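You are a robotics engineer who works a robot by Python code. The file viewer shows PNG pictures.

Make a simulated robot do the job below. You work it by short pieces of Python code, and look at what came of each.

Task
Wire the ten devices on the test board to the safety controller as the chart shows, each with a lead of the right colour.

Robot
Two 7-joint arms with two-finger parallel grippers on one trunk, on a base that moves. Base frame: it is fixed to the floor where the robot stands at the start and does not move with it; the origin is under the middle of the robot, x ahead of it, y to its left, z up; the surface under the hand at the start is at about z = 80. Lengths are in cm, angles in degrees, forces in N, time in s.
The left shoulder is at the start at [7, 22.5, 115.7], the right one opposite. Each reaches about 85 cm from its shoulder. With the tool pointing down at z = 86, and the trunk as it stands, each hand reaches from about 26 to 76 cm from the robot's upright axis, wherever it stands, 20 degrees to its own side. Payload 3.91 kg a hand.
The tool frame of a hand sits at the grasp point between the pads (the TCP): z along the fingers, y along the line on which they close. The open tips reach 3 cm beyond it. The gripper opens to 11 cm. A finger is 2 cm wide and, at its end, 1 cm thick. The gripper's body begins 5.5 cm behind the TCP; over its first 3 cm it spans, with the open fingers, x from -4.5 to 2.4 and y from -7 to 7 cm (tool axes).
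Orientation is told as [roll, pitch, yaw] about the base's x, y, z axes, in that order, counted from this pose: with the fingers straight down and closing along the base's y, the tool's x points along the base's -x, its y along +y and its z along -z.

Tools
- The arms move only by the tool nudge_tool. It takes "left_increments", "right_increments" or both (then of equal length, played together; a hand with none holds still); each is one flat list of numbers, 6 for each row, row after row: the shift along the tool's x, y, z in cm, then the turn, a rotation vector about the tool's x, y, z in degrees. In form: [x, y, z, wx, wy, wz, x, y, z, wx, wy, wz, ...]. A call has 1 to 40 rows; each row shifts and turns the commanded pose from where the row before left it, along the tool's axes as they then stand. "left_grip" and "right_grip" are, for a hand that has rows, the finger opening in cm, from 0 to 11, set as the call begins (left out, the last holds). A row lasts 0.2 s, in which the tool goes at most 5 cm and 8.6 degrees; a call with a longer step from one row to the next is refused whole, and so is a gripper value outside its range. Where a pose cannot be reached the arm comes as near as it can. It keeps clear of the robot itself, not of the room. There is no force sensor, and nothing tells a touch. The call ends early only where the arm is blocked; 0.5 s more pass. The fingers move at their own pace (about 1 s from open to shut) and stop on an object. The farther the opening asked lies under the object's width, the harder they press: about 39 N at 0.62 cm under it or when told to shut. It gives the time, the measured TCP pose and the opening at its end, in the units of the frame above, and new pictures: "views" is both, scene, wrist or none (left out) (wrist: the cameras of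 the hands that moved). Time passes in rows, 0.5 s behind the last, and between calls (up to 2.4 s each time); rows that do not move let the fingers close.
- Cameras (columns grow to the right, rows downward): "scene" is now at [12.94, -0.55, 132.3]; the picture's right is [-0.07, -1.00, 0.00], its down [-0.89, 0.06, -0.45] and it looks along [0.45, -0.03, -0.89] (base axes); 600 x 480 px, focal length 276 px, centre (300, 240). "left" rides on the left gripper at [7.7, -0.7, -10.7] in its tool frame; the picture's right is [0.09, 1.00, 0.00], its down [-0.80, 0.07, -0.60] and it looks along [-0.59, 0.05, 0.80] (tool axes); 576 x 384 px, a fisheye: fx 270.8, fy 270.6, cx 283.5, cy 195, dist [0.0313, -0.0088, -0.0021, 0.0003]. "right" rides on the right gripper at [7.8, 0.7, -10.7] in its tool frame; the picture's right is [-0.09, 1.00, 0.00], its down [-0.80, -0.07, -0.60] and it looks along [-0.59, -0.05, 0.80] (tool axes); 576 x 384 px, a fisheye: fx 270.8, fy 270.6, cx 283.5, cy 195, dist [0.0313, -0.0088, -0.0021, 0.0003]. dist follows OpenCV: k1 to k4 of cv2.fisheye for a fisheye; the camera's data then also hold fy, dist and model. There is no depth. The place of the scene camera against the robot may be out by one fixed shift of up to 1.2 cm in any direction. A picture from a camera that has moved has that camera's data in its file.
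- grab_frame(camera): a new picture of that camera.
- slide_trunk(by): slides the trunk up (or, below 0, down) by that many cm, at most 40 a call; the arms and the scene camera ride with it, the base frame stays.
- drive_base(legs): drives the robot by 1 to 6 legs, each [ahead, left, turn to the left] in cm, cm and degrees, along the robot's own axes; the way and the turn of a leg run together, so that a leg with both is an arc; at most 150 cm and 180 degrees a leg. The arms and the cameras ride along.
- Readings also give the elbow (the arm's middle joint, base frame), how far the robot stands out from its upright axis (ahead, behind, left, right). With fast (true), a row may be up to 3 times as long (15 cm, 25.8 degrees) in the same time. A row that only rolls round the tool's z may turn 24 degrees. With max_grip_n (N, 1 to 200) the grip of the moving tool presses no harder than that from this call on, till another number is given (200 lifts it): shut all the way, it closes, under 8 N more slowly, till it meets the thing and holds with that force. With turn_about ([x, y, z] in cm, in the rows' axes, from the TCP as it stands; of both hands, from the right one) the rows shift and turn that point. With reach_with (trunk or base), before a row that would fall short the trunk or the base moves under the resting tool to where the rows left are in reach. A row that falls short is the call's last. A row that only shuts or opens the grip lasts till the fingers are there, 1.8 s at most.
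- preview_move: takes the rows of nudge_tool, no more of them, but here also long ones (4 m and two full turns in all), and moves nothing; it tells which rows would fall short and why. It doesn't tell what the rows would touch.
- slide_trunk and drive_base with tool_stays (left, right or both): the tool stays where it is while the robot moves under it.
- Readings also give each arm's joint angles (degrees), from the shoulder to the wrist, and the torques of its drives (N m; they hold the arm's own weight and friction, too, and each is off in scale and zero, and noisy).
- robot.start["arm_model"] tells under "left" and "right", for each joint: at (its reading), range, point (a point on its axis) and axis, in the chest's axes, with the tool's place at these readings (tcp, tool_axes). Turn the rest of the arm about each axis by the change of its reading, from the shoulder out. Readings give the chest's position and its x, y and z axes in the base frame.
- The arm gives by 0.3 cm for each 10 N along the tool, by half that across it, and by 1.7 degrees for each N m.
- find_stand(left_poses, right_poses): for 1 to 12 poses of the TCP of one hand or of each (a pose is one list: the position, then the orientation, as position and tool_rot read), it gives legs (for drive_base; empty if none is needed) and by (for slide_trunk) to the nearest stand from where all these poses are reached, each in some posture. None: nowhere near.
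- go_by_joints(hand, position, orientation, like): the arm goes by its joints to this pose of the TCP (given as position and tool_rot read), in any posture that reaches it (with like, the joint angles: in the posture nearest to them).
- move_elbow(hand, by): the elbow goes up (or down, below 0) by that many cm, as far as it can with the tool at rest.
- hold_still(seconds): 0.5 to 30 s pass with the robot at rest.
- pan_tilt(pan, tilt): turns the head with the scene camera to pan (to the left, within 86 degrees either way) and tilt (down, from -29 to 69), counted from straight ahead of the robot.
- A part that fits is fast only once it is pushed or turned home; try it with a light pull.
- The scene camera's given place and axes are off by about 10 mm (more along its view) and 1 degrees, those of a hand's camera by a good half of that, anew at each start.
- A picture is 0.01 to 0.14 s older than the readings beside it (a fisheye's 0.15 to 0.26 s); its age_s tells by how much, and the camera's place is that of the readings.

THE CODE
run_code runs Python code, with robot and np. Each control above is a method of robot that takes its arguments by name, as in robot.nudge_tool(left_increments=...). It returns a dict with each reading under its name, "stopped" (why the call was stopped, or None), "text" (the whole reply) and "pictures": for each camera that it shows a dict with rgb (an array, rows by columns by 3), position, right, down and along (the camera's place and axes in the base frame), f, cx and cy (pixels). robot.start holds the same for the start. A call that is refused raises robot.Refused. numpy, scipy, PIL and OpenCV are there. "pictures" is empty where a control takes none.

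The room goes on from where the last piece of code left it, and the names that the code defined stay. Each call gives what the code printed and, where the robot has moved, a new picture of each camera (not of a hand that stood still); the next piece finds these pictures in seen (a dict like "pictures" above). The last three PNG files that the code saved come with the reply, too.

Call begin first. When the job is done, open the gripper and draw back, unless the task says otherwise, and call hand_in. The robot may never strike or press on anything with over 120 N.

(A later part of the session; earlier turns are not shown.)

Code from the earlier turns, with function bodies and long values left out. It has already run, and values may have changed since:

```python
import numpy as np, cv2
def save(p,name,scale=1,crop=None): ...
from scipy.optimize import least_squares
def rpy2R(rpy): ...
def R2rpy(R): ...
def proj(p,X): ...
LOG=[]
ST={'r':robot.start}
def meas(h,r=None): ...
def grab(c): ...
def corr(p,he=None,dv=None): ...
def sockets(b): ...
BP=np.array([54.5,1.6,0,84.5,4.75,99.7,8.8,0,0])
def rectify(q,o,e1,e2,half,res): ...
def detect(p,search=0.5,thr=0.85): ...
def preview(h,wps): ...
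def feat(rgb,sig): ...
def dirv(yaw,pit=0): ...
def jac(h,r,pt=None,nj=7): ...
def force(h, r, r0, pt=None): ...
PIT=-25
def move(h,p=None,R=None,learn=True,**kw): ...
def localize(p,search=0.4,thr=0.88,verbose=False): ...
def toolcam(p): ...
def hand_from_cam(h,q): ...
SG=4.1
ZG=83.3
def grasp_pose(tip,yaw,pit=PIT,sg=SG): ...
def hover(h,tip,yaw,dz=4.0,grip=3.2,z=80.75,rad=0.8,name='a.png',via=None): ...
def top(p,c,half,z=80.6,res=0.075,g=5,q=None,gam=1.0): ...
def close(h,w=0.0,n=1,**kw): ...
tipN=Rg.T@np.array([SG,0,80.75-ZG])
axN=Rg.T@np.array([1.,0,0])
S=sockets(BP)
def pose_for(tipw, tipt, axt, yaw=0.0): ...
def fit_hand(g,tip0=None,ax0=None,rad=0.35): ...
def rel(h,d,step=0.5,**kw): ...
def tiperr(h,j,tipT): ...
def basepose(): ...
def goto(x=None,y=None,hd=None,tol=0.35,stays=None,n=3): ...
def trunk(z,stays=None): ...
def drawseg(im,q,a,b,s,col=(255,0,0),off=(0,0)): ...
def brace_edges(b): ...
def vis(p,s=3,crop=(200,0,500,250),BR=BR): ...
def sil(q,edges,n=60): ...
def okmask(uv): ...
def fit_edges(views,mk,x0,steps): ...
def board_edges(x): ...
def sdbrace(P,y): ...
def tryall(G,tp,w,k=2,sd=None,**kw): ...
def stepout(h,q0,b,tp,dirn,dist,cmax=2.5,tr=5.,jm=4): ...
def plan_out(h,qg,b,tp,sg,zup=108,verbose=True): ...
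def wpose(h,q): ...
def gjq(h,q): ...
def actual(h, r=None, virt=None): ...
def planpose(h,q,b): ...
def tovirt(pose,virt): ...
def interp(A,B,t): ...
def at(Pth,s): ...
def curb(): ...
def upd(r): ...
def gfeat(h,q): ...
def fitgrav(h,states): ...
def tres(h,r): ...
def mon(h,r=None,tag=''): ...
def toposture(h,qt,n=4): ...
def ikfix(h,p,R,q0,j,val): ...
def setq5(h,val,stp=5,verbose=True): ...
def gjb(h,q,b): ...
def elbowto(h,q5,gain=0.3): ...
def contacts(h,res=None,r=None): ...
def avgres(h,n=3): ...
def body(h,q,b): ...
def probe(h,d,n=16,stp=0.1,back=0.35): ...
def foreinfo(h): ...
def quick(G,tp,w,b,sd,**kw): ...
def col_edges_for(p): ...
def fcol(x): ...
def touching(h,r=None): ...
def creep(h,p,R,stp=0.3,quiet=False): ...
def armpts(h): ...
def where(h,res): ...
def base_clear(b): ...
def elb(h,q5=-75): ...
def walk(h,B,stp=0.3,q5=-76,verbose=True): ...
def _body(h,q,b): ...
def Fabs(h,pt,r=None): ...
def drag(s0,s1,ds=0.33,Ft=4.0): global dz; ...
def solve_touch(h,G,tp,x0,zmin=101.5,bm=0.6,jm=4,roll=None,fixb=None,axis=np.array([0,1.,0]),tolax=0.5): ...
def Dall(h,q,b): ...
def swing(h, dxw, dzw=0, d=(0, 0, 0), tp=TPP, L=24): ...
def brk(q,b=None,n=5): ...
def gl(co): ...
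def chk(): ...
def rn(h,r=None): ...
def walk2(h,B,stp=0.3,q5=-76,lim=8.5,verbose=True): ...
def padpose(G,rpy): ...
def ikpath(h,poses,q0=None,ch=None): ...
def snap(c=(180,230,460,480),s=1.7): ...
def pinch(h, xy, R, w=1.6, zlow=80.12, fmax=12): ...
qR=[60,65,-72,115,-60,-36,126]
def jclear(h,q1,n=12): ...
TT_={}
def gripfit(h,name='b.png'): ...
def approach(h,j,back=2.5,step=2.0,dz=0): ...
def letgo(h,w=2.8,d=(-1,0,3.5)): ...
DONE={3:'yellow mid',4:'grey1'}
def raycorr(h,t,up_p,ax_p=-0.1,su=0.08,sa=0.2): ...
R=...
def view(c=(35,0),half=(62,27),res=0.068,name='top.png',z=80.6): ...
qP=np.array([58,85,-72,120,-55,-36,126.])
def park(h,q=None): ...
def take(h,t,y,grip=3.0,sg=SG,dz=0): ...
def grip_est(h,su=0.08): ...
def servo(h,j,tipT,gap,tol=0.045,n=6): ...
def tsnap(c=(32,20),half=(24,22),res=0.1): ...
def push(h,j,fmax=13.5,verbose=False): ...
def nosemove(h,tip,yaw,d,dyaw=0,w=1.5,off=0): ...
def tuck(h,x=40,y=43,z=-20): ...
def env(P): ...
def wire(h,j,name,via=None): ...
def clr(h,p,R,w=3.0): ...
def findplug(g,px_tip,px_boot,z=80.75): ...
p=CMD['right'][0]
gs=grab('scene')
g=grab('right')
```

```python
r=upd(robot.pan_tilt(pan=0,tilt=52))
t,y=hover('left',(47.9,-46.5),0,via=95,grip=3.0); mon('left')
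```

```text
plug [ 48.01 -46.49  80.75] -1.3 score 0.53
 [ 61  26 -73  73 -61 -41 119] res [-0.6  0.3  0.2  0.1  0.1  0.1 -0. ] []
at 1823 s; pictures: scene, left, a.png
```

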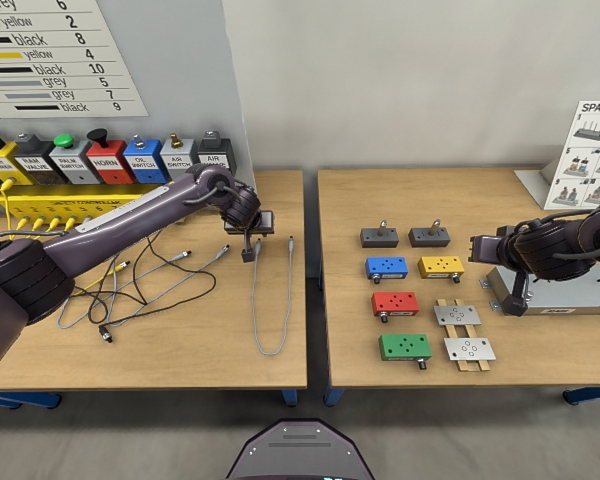

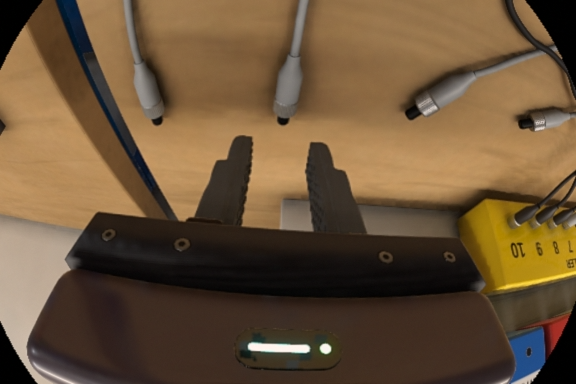

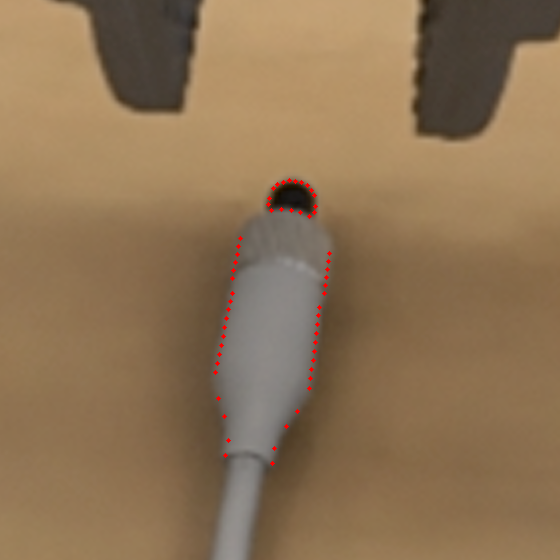

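```python
if take('left',t,y,grip=3.0):
    rel('left',[0,0,4],step=1.5,pad=1); grip_est('left')
    move('left',(38,-44,97),[0,PIT,0],step=1.5)
    move('left',(36,-40,102),[0,PIT,0],step=1.5)
    goto(-17,-45,0)
    print(meas('left')[0]); print(jclear('right',np.array(qR,float))); gjq('right',np.array(qR,float))
    gs=view((42,-40),(30,36),0.08)
```

```text
at [ 0.01 -0.09  0.04] width 1.33 F [-0.9  0.2  1. ]
in hand: up -0.07 side 0.04 ang 0.1 -0.8 score 0.92 width 1.33
  tip: up 0.04 axial -0.18
base [-16.84 -44.86  -0.1 ]
[ 35.84 -27.66 101.92]
{'board': 32.4, 'dev': 30.7, 'table': 15.2, 'cardL': 99, 'partsR': 3.3}
at 1838 s; pictures: scene, right, left, b.png, top.png
```

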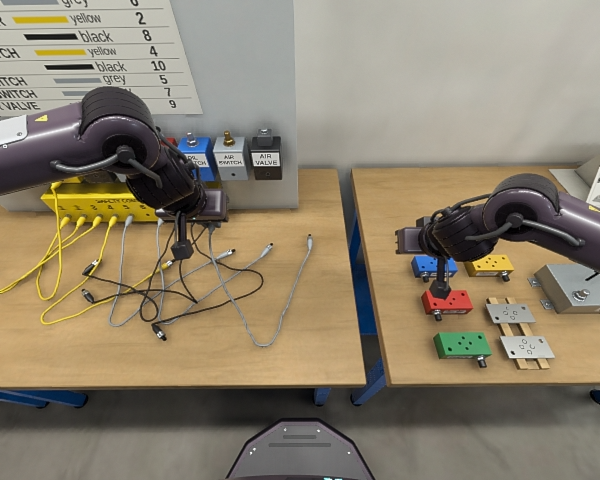

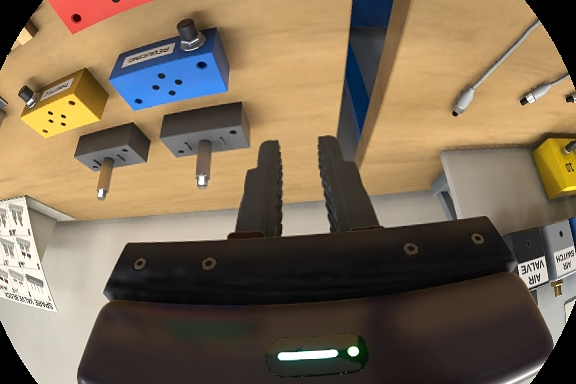

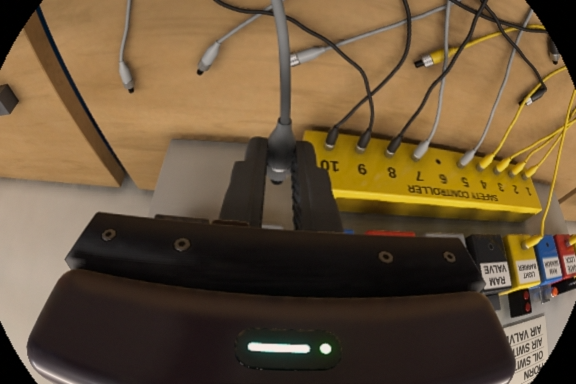

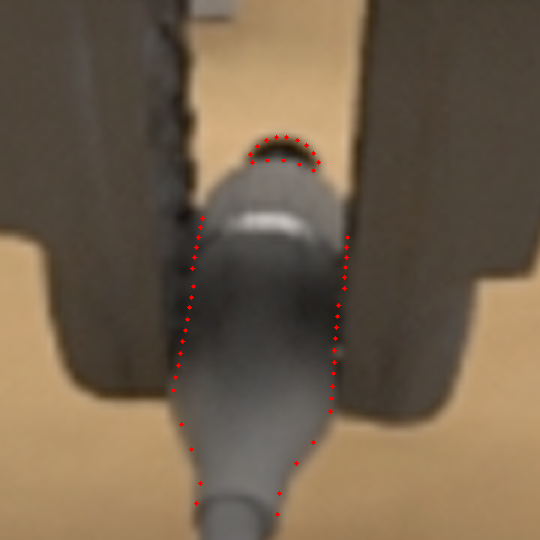

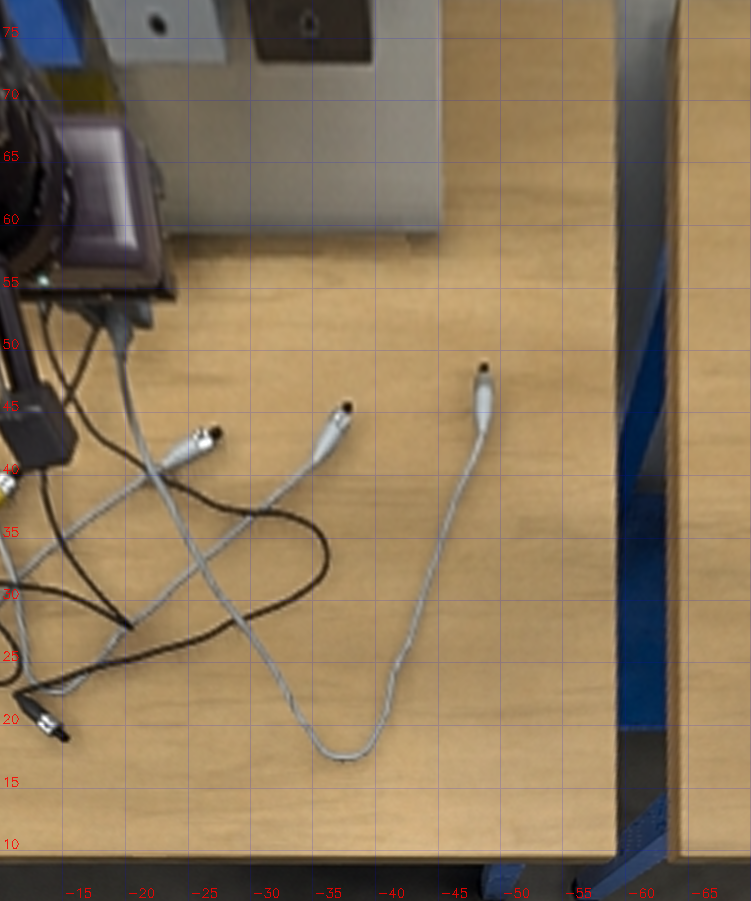

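```python
move('left',(34,-25,102),[0,PIT,0],step=1.5)
gs=grab('scene'); 
t,y=hover('right',(48.9,-48.8),0,via=95,grip=3.0,rad=1.4); mon('right')
```

```text
plug [ 48.25 -47.31  80.75] -4.5 score 0.14
 [ 65  14 -78  62 -60 -39 122] res [-0.3 -0.1 -0.   0.3  0.1  0.1 -0.1] []
at 1843 s; pictures: scene, right, left, a.png
```

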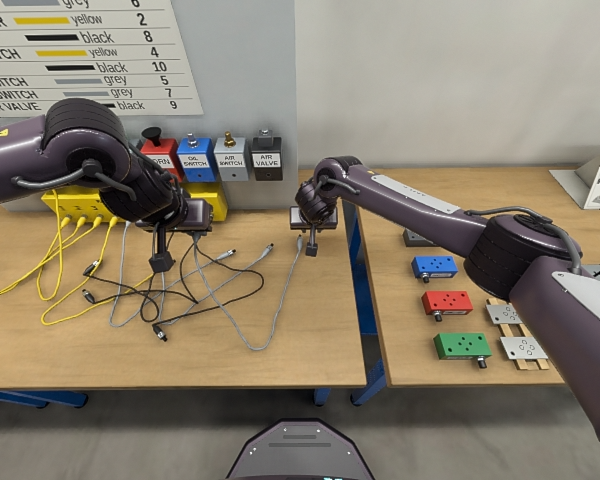

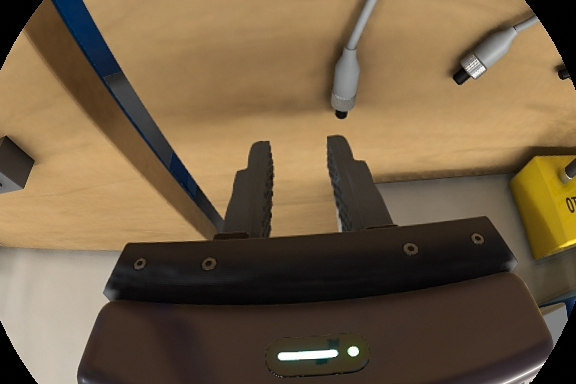

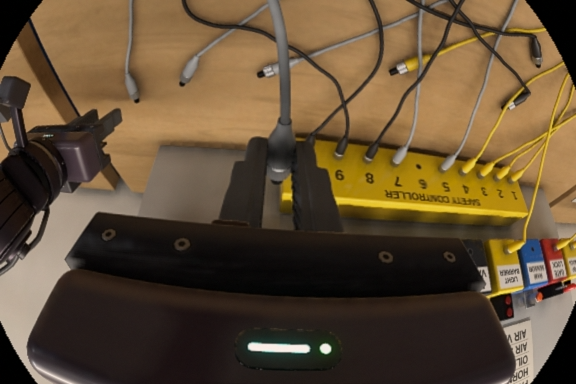

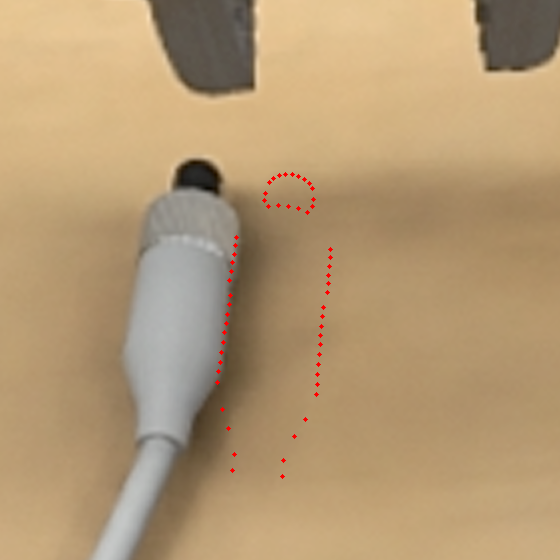

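```python
g=grab('right'); a,yw,L=findplug(g,(341,116),(350,48)); print(a,yw,L)
t,y=hover('right',a,yw,grip=3.0,rad=0.8); mon('right')
```

```text
[ 48.85 -45.67  80.75] -1.356218996511613 5.479863862631626
plug [ 48.97 -45.69  80.75] -1.6 score 0.62
 [ 66   8 -78  57 -61 -42 124] res [ 0.1  0.  -0.1  0.1  0.   0.  -0. ] []
at 1844 s; pictures: scene, right, a.png
```

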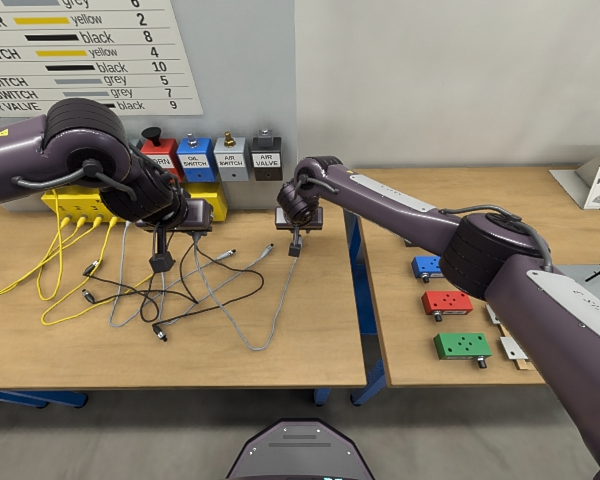

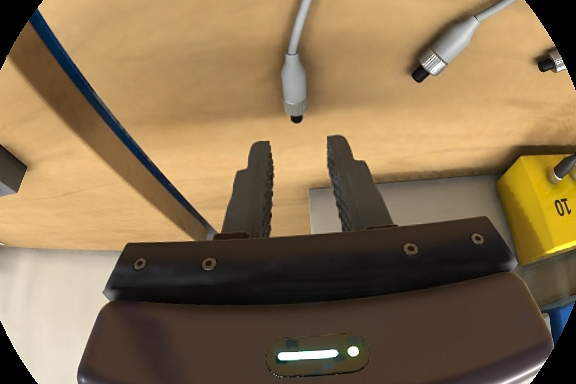

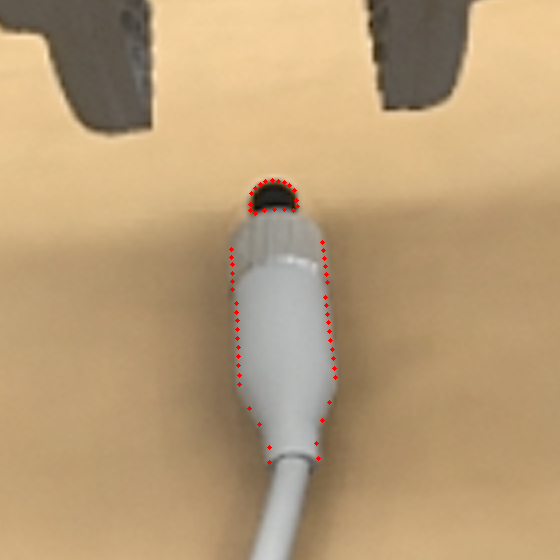

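```python
if take('right',t,y,grip=3.0):
    rel('right',[0,0,4],step=1.5,pad=1); grip_est('right')
    move('right',(38,-52,97),[0,PIT,0],step=1.5)
    trunk(133)
    move('right',(33,-61,108),[0,PIT-5,0],step=1.5); move('left',(32,-21,109),[0,PIT-5,0],step=1.5)
    mon('left'); mon('right'); print(meas('left')[0],meas('right')[0])
    gs=grab('scene'); save(cv2.resize(gs['rgb'],None,fx=2,fy=2),'a.png')
```

```text
at [ 0.03 -0.12  0.04] width 1.35 F [ 0.1 -0.1 -0.4]
in hand: up -0.06 side 0.09 ang 0.1 -1.1 score 1.14 width 1.35
  tip: up 0.04 axial -0.17
 [ 94  66 -93 124 -73 -24 145] res [-0.5  0.4 -0.   0.1  0.  -0.1 -0.1] []
 [ 93  49 -95 120 -76 -28 159] res [-0.2 -0.6 -0.1 -0.5  0.  -0.  -0.1] []
[ 32.07 -21.07 109.26] [ 32.83 -60.85 107.97]
at 1855 s; pictures: scene, right, left, b.png, a.png
```

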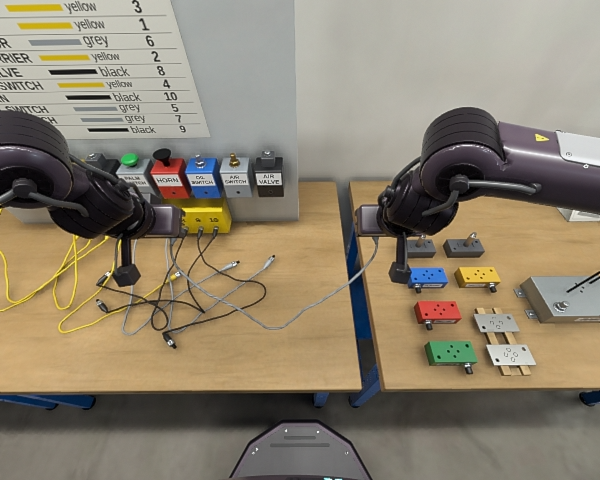

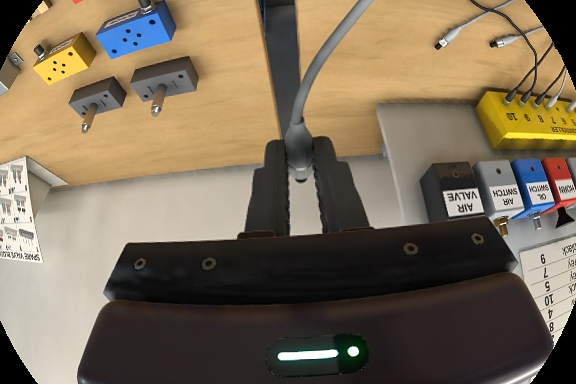

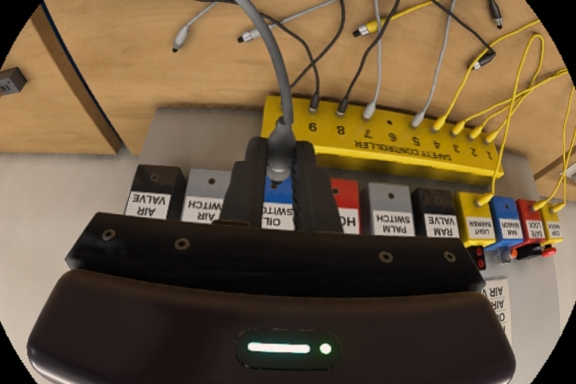

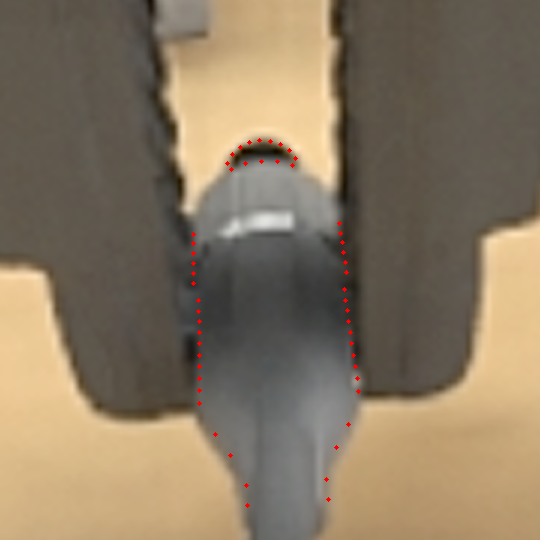

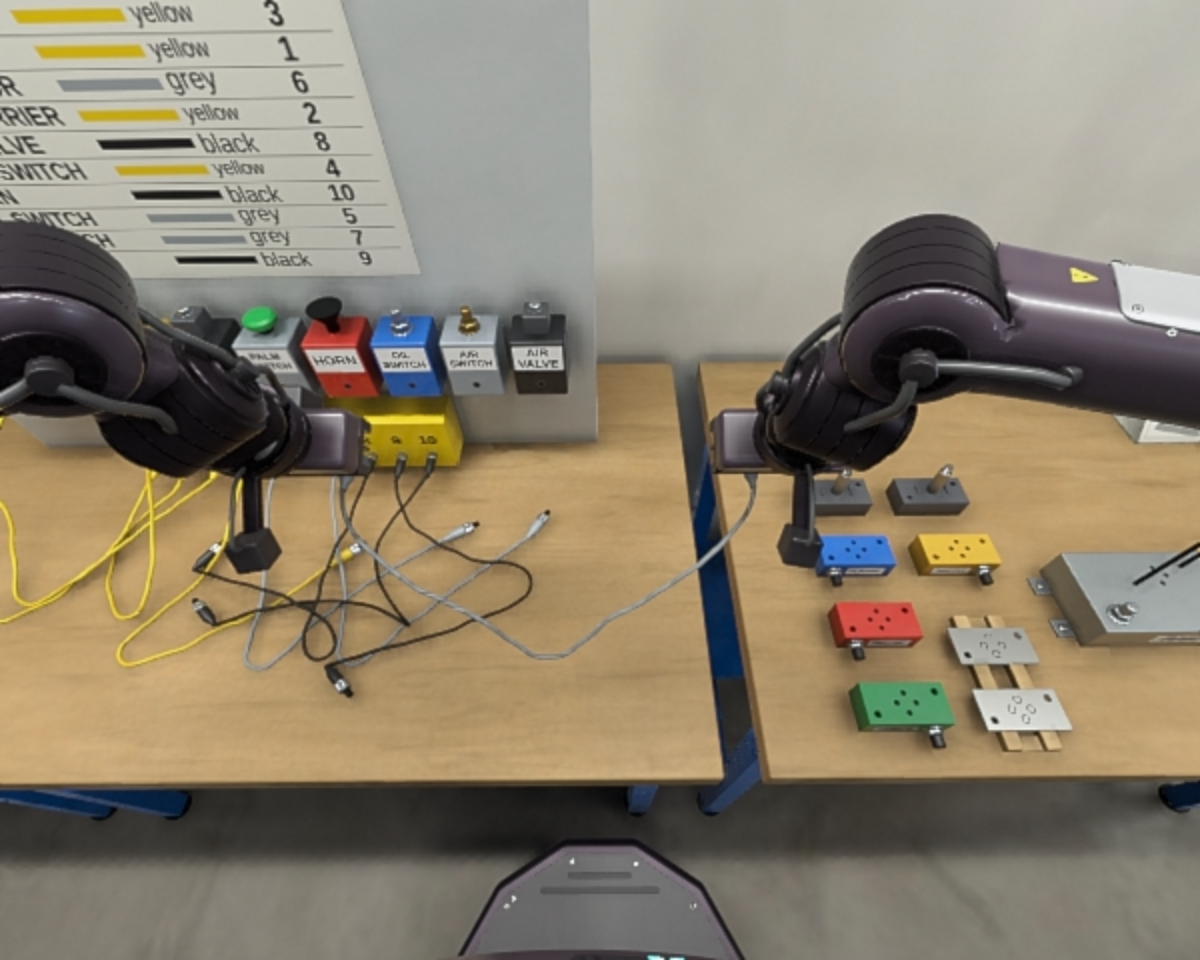

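```python
print(actual('right',virt=[-17,13,0,133]),actual('left',virt=[-17,13,0,133]))
goto(-17,13,0); print(meas('left')[0],meas('right')[0])
move('left',(27,33,106),[0,PIT-5,15],step=1.5)
trunk(128,stays='both'); mon('left'); mon('right')
p,R=pose_for(S[5]-[2.5,0,0],TT_['right'],axN); print(p,R2rpy(R),clr('right',p,R))
r=preview('right',[((36,-1.6,97),[0,PIT,0]),((41,-1.6,89),[0,PIT,0]),(p+[4,0,0],R)])
gs=grab('scene'); save(cv2.resize(gs['rgb'],None,fx=2,fy=2),'a.png')
```

```text
{} {}
base [-16.76  13.09   0.4 ]
[ 31.98  37.13 109.04] [ 33.16  -2.87 107.92]
STOPPED None ['left hand out of reach, approached as far as the arm can: row 4 (row 4: joint 5, 7 at its end (1 is at the shoulder); short by 0.3 cm and 1.0 degrees)']
Traceback (most recent call last):
  File "code235", line 3, in <module>
    move('left',(27,33,106),[0,PIT-5,15],step=1.5)
    ~~~~^^^^^^^^^^^^^^^^^^^^^^^^^^^^^^^^^^^^^^^^^^
  File "code49", line 4, in move
    prev=ST['r'][h+'_position']; r=_move(h,p,R,**kw)
                                   ~~~~~^^^^^^^^^^^^
  File "code9", line 14, in move
    print('STOPPED',r['stopped'],odd); resync([h]); raise RuntimeError('move stopped')
                                                    ^^^^^^^^^^^^^^^^^^^^^^^^^^^^^^^^^^
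RuntimeError: move stopped
at 1862 s; pictures: scene, right, left
```

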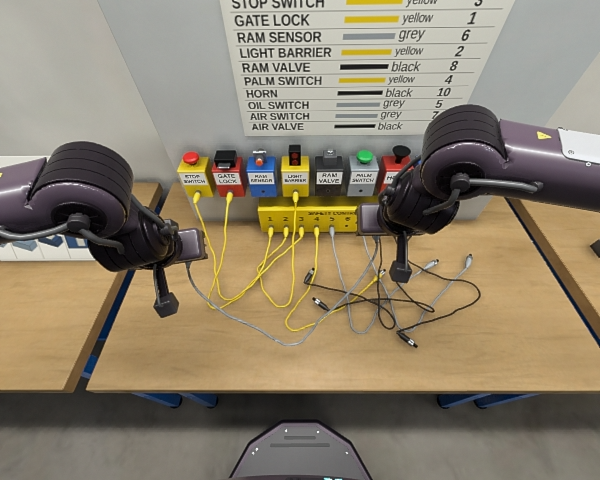

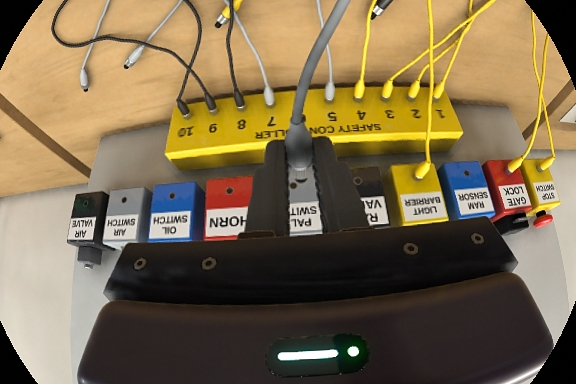

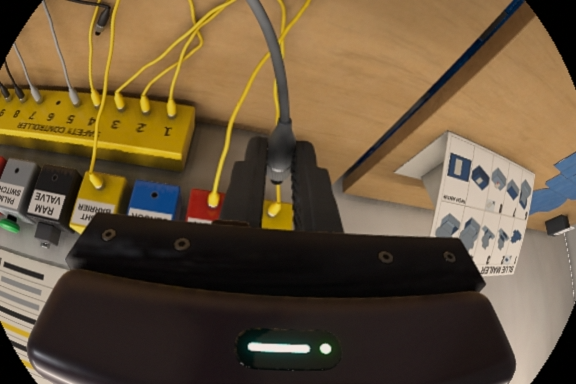

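```python
mon('left'); print(meas('left')[0],R2rpy(meas('left')[1]))
move('left',(29,35,104),[0,PIT-10,-5],step=1.5); mon('left')
p,R=pose_for(S[5]-[2.5,0,0],TT_['right'],axN); print(p,R2rpy(R),clr('right',p,R))
r=preview('right',[((36,-1.6,97),[0,PIT,0]),((41,-1.6,89),[0,PIT,0]),(p+[4,0,0],R)])
```

```text
[ 89  56 -93 129 -84 -32 174] res [-0.5 -0.4 -0.   0.3 -0.1 -0.1  0. ] []
[ 28.32  33.95 106.74] [  0.1 -29.7  11.2]
 [ 82  70 -97 131 -55 -39 133] res [-0.7  0.5 -0.1  0.2  0.1  0.1 -0. ] []
[47.31 -1.69 87.13] [  0. -25.   0.] {}
every row is in reach
at 1863 s; pictures: scene, left
```

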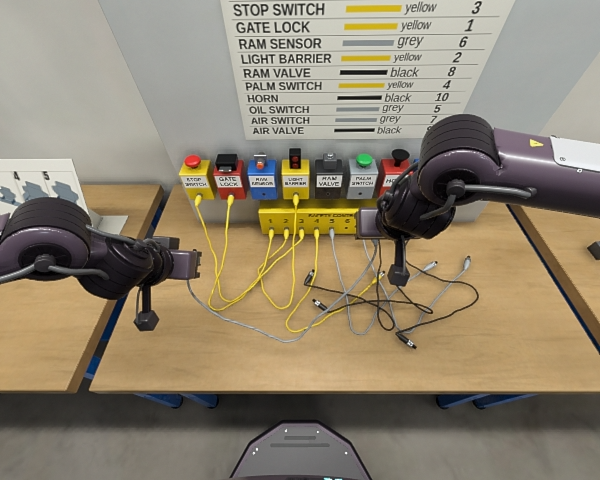

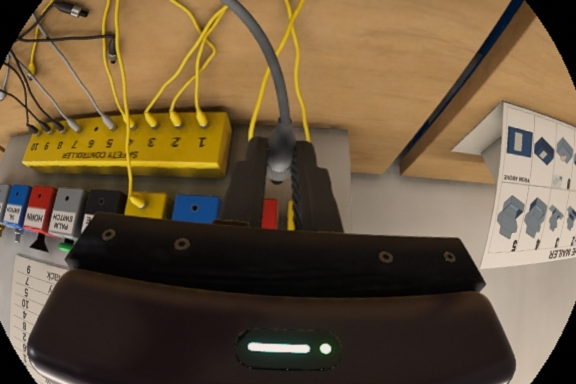

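```python
move('right',(39,-1.6,101),[0,PIT,0],step=1.5)
trunk(129,stays='both'); mon('left'); mon('right')
ok=wire('right',5,'grey3',via=[(42,-1.6,89.5)]); print(ok)
gs=grab('scene'); save(cv2.resize(gs['rgb'],None,fx=2,fy=2),'a.png')
```

```text
[ 88  70 -94 134 -65 -33 141] res [-0.6 -0.4 -0.2 -0.4  0.  -0.1 -0.1] []
 [ 90  40 -97 102 -71 -23 149] res [-0.2 -0.7 -0.3 -0.4  0.1 -0.1 -0.1] []
 [  78   26 -104   70  -49  -20  130] res [ 0.   0.2  0.  -0.1  0.1 -0.  -0. ] []
in hand: up -0.05 side 0.10 ang 0.0 -0.6 score 0.86 width 1.34
  tip: up 0.05 axial -0.16
   [-2.52  0.11 -0.05] n1 [-1.36 -0.02 -0.13] n0 [-1.37 -0.02 -0.13] n0 [-1.35  0.15  0.12] n0 [-1.32  0.03 -0.04] n0
   [-1.32  0.04 -0.05] n0 [-0.47 -0.01  0.08] n0 [-0.33 -0.11  0.05] n0 [-0.36 -0.05 -0.03] n0 [-0.39  0.03 -0.24] n0 [-0.34 -0.    0.23] n0
not aligned
False
at 1878 s; pictures: scene, right, b.png, a.png
```

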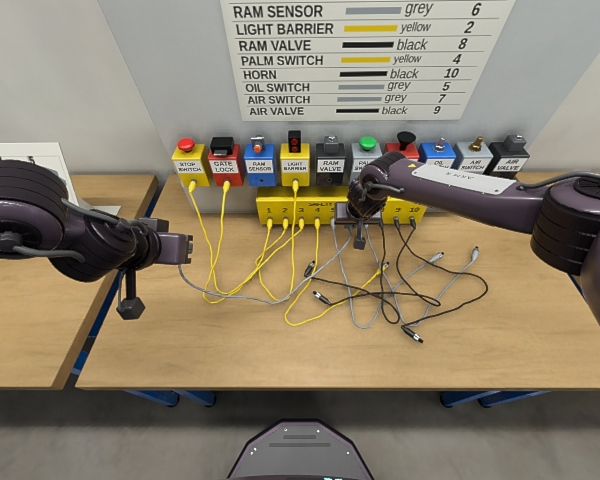

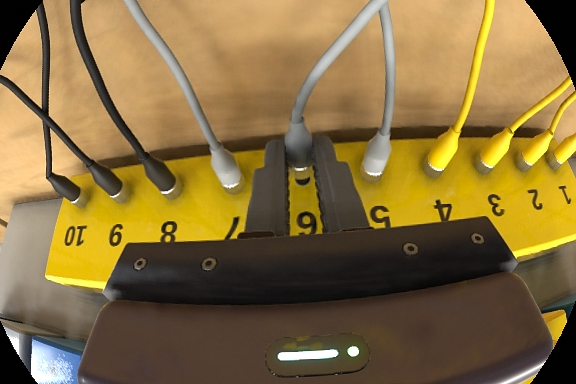

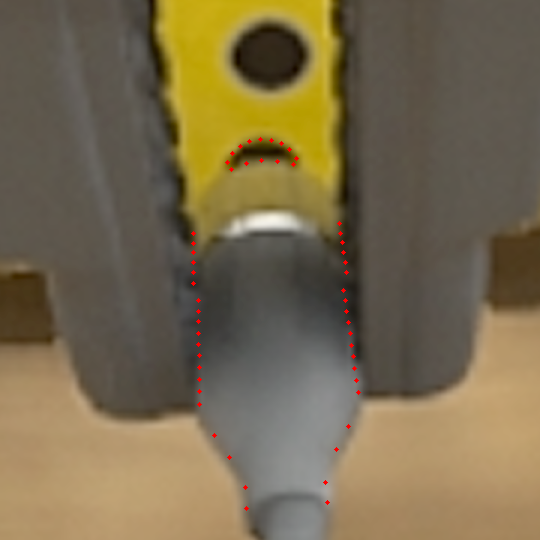

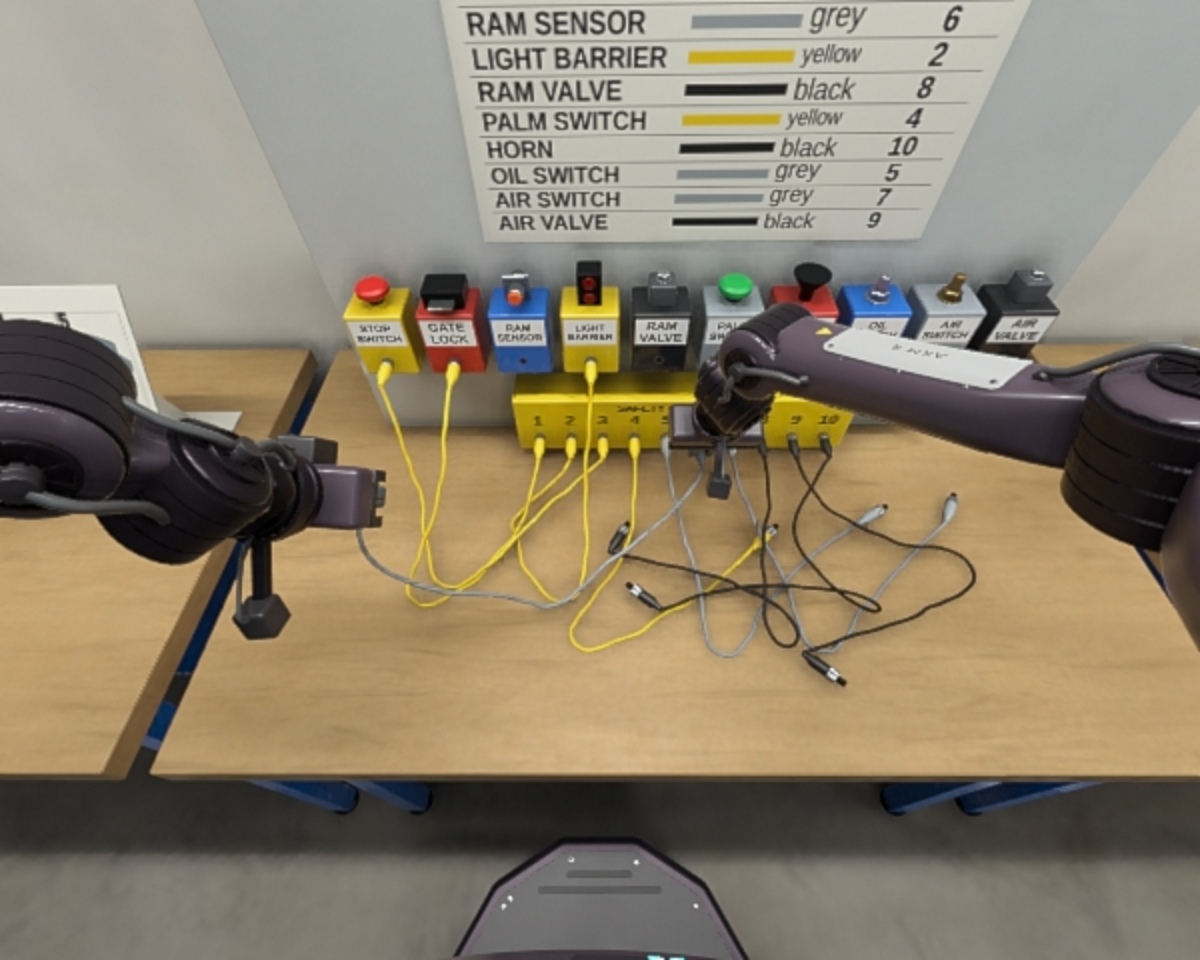

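```python
rel('right',[-2.0,0,0],pad=2)
print(BP)
g=grab('right'); q=localize(g,verbose=True); print(g['n'])
im,uv,X=rectify(q,np.array([53.74,-1.6,87.]),np.array([0,-1.,0]),np.array([0,0,-1.]),(22,6),0.04); save(im,'a.png')
```

```text
[53.74  0.7   0.   84.62  4.59 98.81  8.59 -0.01  0.01]
loc [5] [ 0.02 -0.2   0.03] [-0.03 -0.02 -0.05] 0.01
1
at 1879 s; pictures: scene, right, a.png
```

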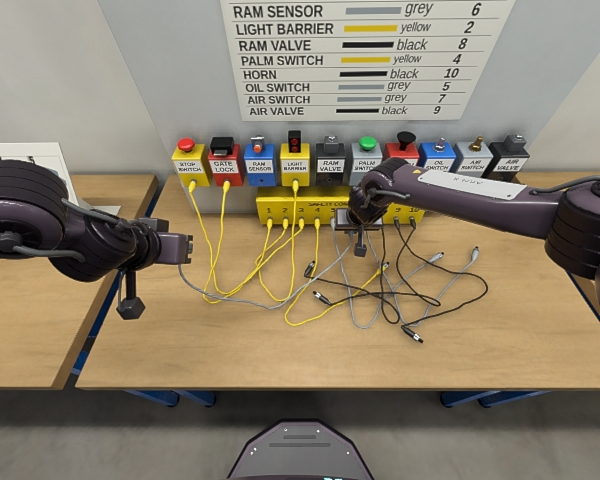

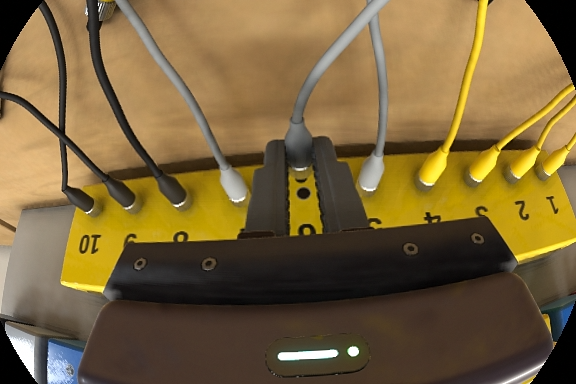

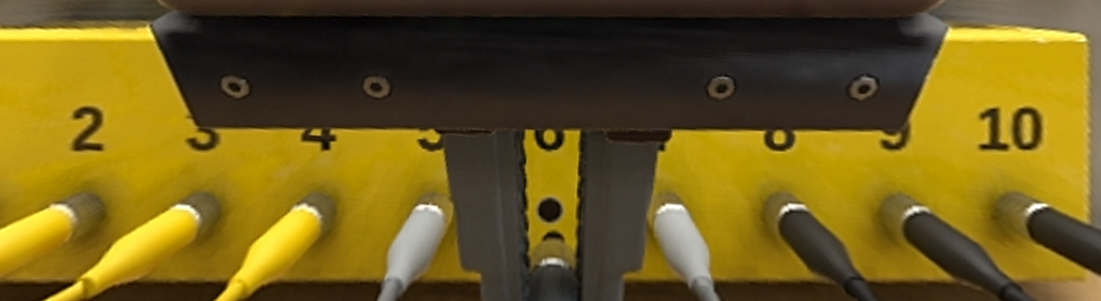

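```python
GMASK={}
for c_,poly in {'right':[(60,384),(100,290),(120,237),(226,228),(240,165),(258,132),(340,128),(362,160),(386,218),(492,211),(525,265),(576,384)],
                'left':[(10,384),(25,330),(62,262),(93,206),(190,214),(210,160),(232,130),(330,136),(350,170),(368,228),(463,233),(492,290),(535,384)]}.items():
    m=np.zeros((384,576),np.uint8); cv2.fillPoly(m,[np.array(poly,np.int32)],1)
    yy,xx=np.mgrid[:384,:576]; m[np.hypot(xx-283.5,yy-195)>292]=1; m[:2]=1; m[:,:2]=1; m[:,-2:]=1; GMASK[c_]=m
EY=np.array([0,-1.,0]); EZ=np.array([0,0,-1.])
def lpatch(p,q,X,half,res=0.04):
    im,uv,XX=rectify(q,X,EY,EZ,half,res); u=np.round(uv).astype(int)
    bad=(u[...,0]<0)|(u[...,0]>575)|(u[...,1]<0)|(u[...,1]>383); bad|=GMASK[p['cam']][u[...,1].clip(0,383),u[...,0].clip(0,575)]>0
    return im,bad,uv
cands=[p for p in LOG if p['cam']!='scene' and p.get('n',0)>=4 and 'dv' in p and p['position'][0]>33 and p['position'][2]<97 and abs(p['right'][1])>0.95]
print(len(cands))
LM=[]; row=[]
for k in range(10):
    X=np.array([53.74,S[k][1],87.8]); half=(1.55 if k==9 else 0.9,1.15); L=[]
    for p in cands:
        q=corr(p,None,p['dv']); d=np.linalg.norm(q['position']-X)
        if d>22: continue
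        im,bad,uv=lpatch(p,q,X,half)
        if bad.any(): continue
        a=im.astype(np.float32).sum(2); L.append((d,(a-a.mean())/a.std()))
    L.sort(key=lambda t:t[0]); L=L[:40]
    if not L: print(k,'none'); continue
    T=np.median([l[1] for l in L],0).astype(np.float32); LM.append(dict(X=X,half=half,T=T,name='d%d'%(k+1)))
    sh=[cv2.phaseCorrelate(T,l[1].astype(np.float32))[0] for l in L]
    print(k+1,len(L),round(L[0][0],1),round(L[-1][0],1),(np.std(sh,0)*0.04).round(3)); row.append(np.clip(T*50+150,0,255).astype(np.uint8))
save(cv2.resize(np.dstack([np.hstack(row)]*3),None,fx=2.5,fy=2.5),'a.png')
```

```text
86
0 none
2 13 20.4 20.9 [0.01 0.01]
2 none
4 17 20.3 21.0 [0.01 0.01]
4 none
5 none
7 21 20.0 21.0 [0.01 0.01]
8 15 20.4 21.0 [0.01 0.01]
8 none
10 12 20.2 20.6 [0.01 0.01]
at 1879 s; pictures: a.png
```

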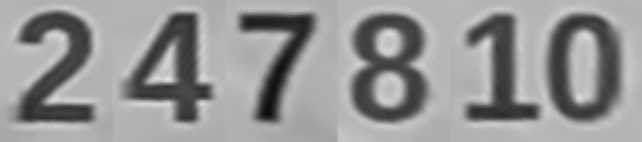

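```python
LM=[]; row=[]
for k in range(10):
    X=np.array([53.74,S[k][1],87.7]); half=(1.7 if k==9 else 1.0,1.3); L=[]
    for p in cands:
        q=corr(p,None,p['dv']); d=np.linalg.norm(q['position']-X)
        if d>31: continue
        im,bad,uv=lpatch(p,q,X,half)
        if bad.any(): continue
        a=im.astype(np.float32).sum(2); L.append((d,(a-a.mean())/a.std()))
    L.sort(key=lambda t:t[0]); L=[l for l in L if l[0]<L[0][0]+4][:40]
    if not L: print(k+1,'none'); continue
    T=np.median([l[1] for l in L],0).astype(np.float32); LM.append(dict(X=X,half=half,T=T,name='d%d'%(k+1))); row.append(np.clip(T*50+150,0,255).astype(np.uint8))
    print(k+1,len(L),round(L[0][0],1),end=' | ')
save(cv2.resize(np.dstack([np.hstack(row)]*3),None,fx=2,fy=2),'a.png')
def lm_detect(p,q=None,search=0.45,thr=0.85,res=0.04,maxd=33):
    q=q or corr(p); out=[]; n=int(search/res)
    for lm in LM:
        X=lm['X']; T=lm['T']; v=X-q['position']; d=np.linalg.norm(v)
        if d>maxd or v@q['along']/d<0.5: continue
        h2=((T.shape[1]//2+n)*res+1e-6,(T.shape[0]//2+n)*res+1e-6); im,bad,uv=lpatch(p,q,X,h2,res)
        m=1-cv2.dilate(bad.astype(np.uint8),np.ones((n+1,n+1),np.uint8))[n:-n,n:-n]
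        if 'M' in lm: m=m*lm['M']
        if m.mean()<lm.get('minv',0.42): continue
        a=im.astype(np.float32).sum(2); C=cv2.matchTemplate(a,T,cv2.TM_CCOEFF_NORMED,mask=m.astype(np.float32)); C=np.nan_to_num(C,nan=0,posinf=0,neginf=0)
        i,j=np.unravel_index(C.argmax(),C.shape)
        if C[i,j]<thr or i in(0,2*n) or j in(0,2*n): continue
        di=0.5*(C[i-1,j]-C[i+1,j])/(C[i-1,j]-2*C[i,j]+C[i+1,j]); dj=0.5*(C[i,j-1]-C[i,j+1])/(C[i,j-1]-2*C[i,j]+C[i,j+1])
        out.append((X,proj(q,X+EY*(j+dj-n)*res+EZ*(i+di-n)*res),lm['name'],C[i,j]))
    return out
if '_localize0' not in globals(): _localize0=localize
def localize(p,search=0.4,thr=0.88,verbose=False,holes=True):
    S_=sockets(BP); ob=[(S_[o[1]],o[2],'s%d'%o[1],1) for o in detect(p,search,thr)] if holes else []; nh=len(ob)
    if nh<4 and p['cam']!='scene': ob+=lm_detect(p)
    if not ob: p['n']=0; return corr(p)
    XX=np.array([o[0] for o in ob]); UV=np.array([o[1] for o in ob]); sg=np.r_[[0.15]*nh,[0.22]*(len(ob)-nh)][:,None]
    def f(dv): return np.r_[((proj(corr(p,None,dv),XX)-UV)/sg).ravel(),dv/np.r_[[0.1]*3,[0.002]*3]]
    s=least_squares(f,np.zeros(6),loss='soft_l1',f_scale=1.5); p['n']=len(ob); p['nh']=nh; p['dv']=s.x
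    if verbose: print('loc',[o[2] for o in ob],s.x[:3],np.degrees(s.x[3:]),np.abs(s.fun[:-6].reshape(-1,2)*sg).max(1).round(1))
    return corr(p,None,s.x)
print()
E_=[]
for p in cands[::4]:
    p2=dict(p); q0=corr(p,None,p['dv']); q1=localize(p2,holes=False); h=p['cam']
    a,Ra=hand_from_cam(h,q0); b,Rb=hand_from_cam(h,q1); E_.append(np.r_[(b+Rb@tipN)-(a+Ra@tipN),p2['n']])
print(np.array(E_).round(2).T)
g=grab('right'); q=localize(g,verbose=True)
```

```text
1 26 23.8 | 2 11 20.5 | 3 28 23.7 | 4 15 20.3 | 5 1 29.1 | 6 2 25.0 | 7 19 20.1 | 8 37 20.4 | 9 26 23.7 | 10 11 20.3 | 
[[-0.03 -0.08  0.    0.   -0.   -0.01 -0.    0.02 -0.    0.01  0.01  0.   -0.    0.01 -0.08  0.01  0.02  0.01  0.01  0.01  0.02  0.08]
 [-0.14 -0.05 -0.01  0.   -0.01 -0.03 -0.05 -0.01  0.01 -0.   -0.01  0.   -0.   -0.01 -0.08 -0.01 -0.   -0.    0.    0.    0.    0.12]
 [ 0.01 -0.01 -0.   -0.   -0.    0.    0.01 -0.    0.   -0.   -0.   -0.   -0.    0.   -0.    0.   -0.01 -0.01 -0.01 -0.01 -0.01  0.04]
 [ 0.    0.    3.    3.    4.    5.    5.    4.    3.    7.    7.    7.    7.    7.    2.    4.    6.    5.    5.    5.    5.    3.  ]]
loc ['s5', 'd1', 'd2', 'd10'] [ 0.03 -0.13 -0.  ] [-0.03 -0.   -0.01] [0. 0. 0. 0.]
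at 1879 s; pictures: a.png
```

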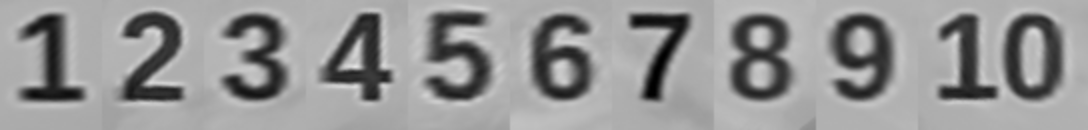

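```python
ok=push('right',5); print(ok)
if ok: letgo('right',d=(-1.5,0,3.5)); DONE[5]='grey3'
g=grab('right'); save(cv2.resize(g['rgb'][::-1,::-1].copy(),None,fx=2,fy=2),'a.png')
```

```text
[-2.3  -0.05  0.1 ] n4 [-1.33 -0.04  0.03] n5
   [-1.33 -0.04  0.03] n5 [-0.33  0.04  0.04] n7
-0.18:-0.25/-0 -0.03:-0.03/-1 0.12:0.11/1 0.27:0.20/1 0.42:0.26/2 0.57:0.34/3 0.72:0.44/4 0.87:0.55/5 1.02:0.69/7 1.17:0.73/8 1.32:0.80/11 1.47:1.02/9 1.62:1.20/11 1.77:1.25/12 1.92:1.24/14 | lateral [ 0.   -0.09] [-0.5 -1.7] n 6
pull 1.34:1.25/3.9 1.14:1.26/-1.2 0.99:1.26/-5.0 HELD
reseat [ 1.23  0.   -0.08] [-7.5 -1.1 -3.9]
True
at 1895 s; pictures: scene, right, a.png
```

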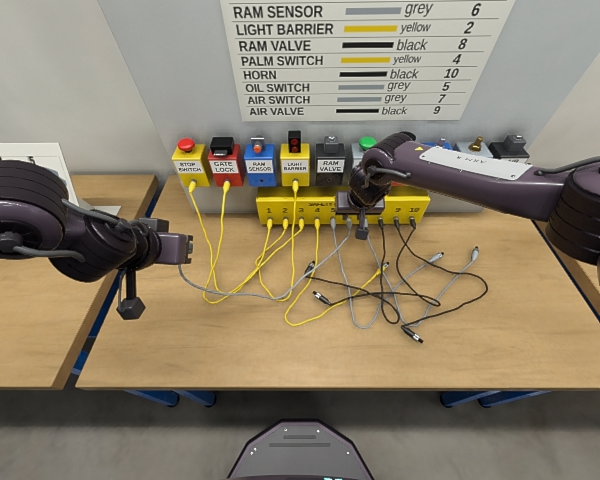

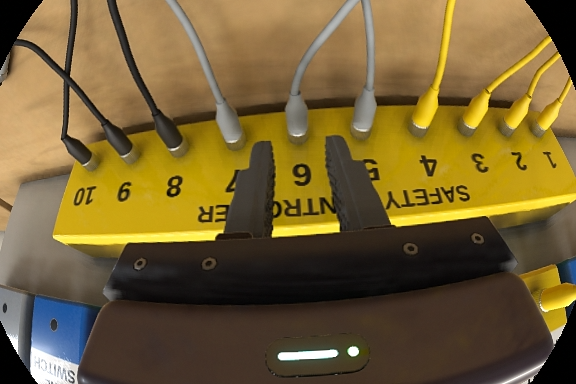

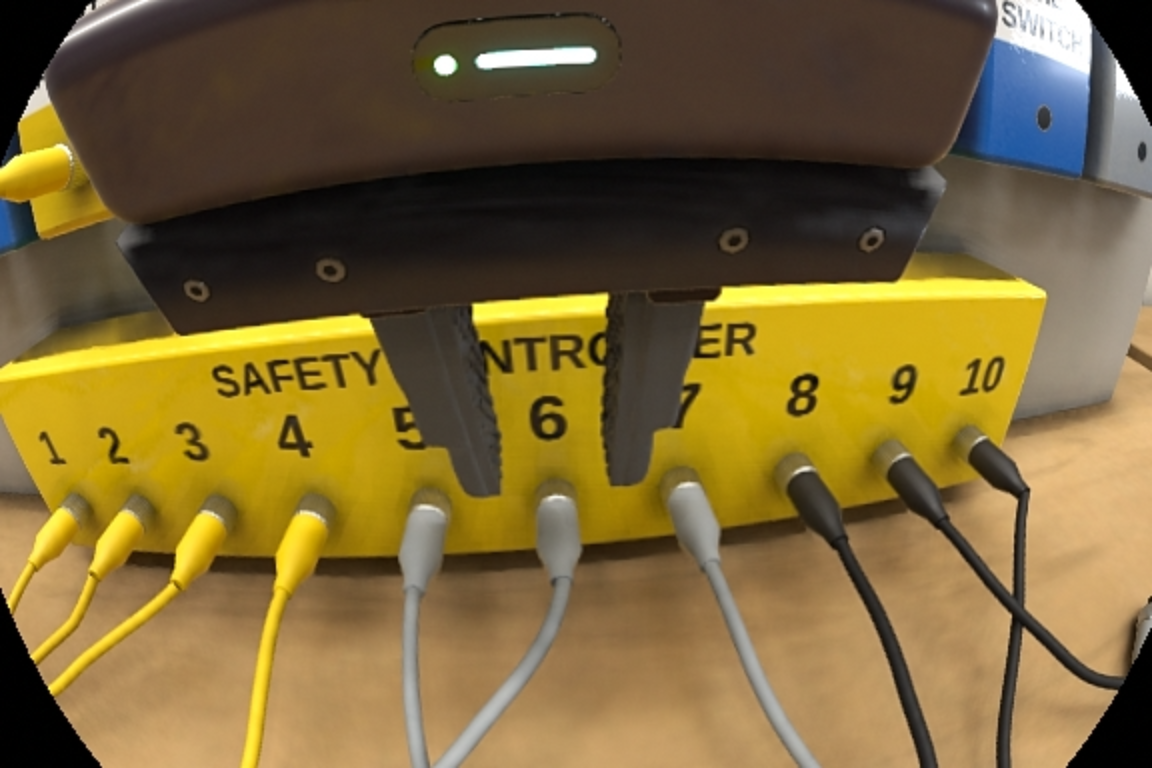

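```python
move('right',(46,-1.6,91),[0,PIT+5,0],step=1.5)
move('right',(47,-12.5,91),[0,PIT+5,0],step=1.5,pad=2,grip=6); mon('right')
g=grab('right'); q=localize(g,verbose=True)
im,uv,X=rectify(q,np.array([51,-8.5,84.62]),EY,np.array([-1.,0,0]),(14,5),0.025); save(im,'a.png'); g89=g
```

```text
 [  81   40 -101   72  -55  -12  121] res [ 0.2 -0.3  0.2 -0.3 -0.1 -0.  -0. ] []
loc ['d3', 'd4', 'd5', 'd6'] [-0.01 -0.01 -0.  ] [ 0.07  0.   -0.05] [0.1 0.1 0.1 0.1]
at 1899 s; pictures: scene, right, a.png
```

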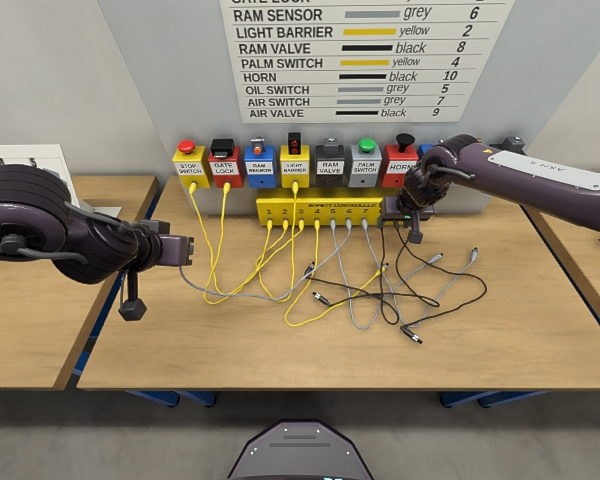

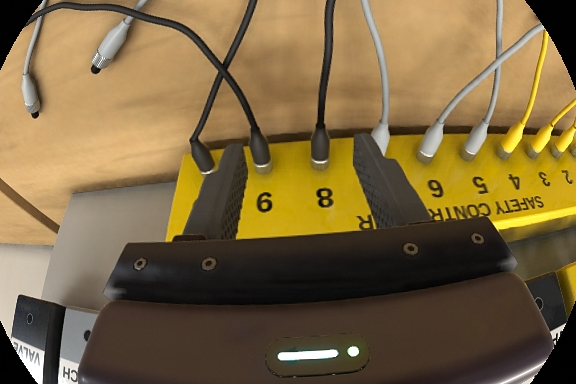

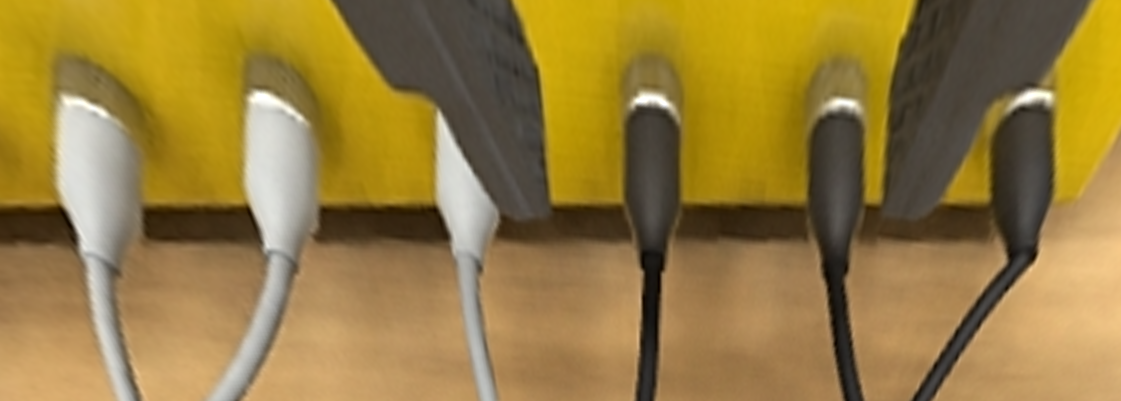

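```python
def repress(h,j,fmax=17,depth=1.1):
    p,R=pose_for(S[j]+[depth,0,0],tipN,axN)
    move(h,p+[-0.6,0,3.0],R,grip=2.6,step=1.5,pad=1)
    for i in range(3):
        e,g,q=tiperr(h,j,tipN); d=np.array([depth-0.3,0,2.2])-e; rel(h,d,pad=2)
    r0=ST['r']; r=rel(h,[0.3,0,-2.2],pad=2); e,g,q=tiperr(h,j,tipN); print('around',e.round(2),g['n'],force(h,r,r0).round(1))
    d=np.array([depth,0,0])-e
    if np.abs(d).max()>0.05: rel(h,d*0.8,pad=2)
    r0=ST['r']; r=close(h,0,max_grip_n=200); e,g,q=tiperr(h,j,tipN); print('shut',r[h+'_width'],e.round(2),force(h,r,r0).round(1)); log=[]
    x=0
    for i in range(9):
        r=rel(h,[0.15,0,0]); x+=0.15; F=force(h,r,r0,tipN); e,g,q=tiperr(h,j,tipN); log.append('%.2f:%.2f/%.0f'%(x,e[0],-F[0]))
        if F[0]<-fmax: break
    print(' '.join(log)); rel(h,[-(x-0.15)*0.85,0,0]); letgo(h,w=2.6,d=(-1.5,0,3.5))
repress('right',8)
move('right',(47,-12.5,91),[0,PIT+5,0],step=1.5,pad=2,grip=6)
g=grab('right'); q=localize(g,verbose=True)
im2,uv,X=rectify(q,np.array([51,-8.5,84.62]),EY,np.array([-1.,0,0]),(14,5),0.025); save(np.vstack([im,im2]),'a.png')
```

```text
around [ 1.12 -0.09 -0.02] 3 [ 0.1  0.3 -0.1]
shut 1.35 [ 1.07 -0.06  0.09] [ 1.5 -2.  -1. ]
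0.15:1.11/2 0.30:1.16/6 0.45:1.07/8 0.60:1.19/11 0.75:1.17/14 0.90:1.15/18
loc ['d3', 'd4', 'd5', 'd6'] [0.05 0.02 0.05] [ 0.04 -0.03 -0.05] [0.1 0.1 0.  0. ]
at 1913 s; pictures: scene, a.png
```

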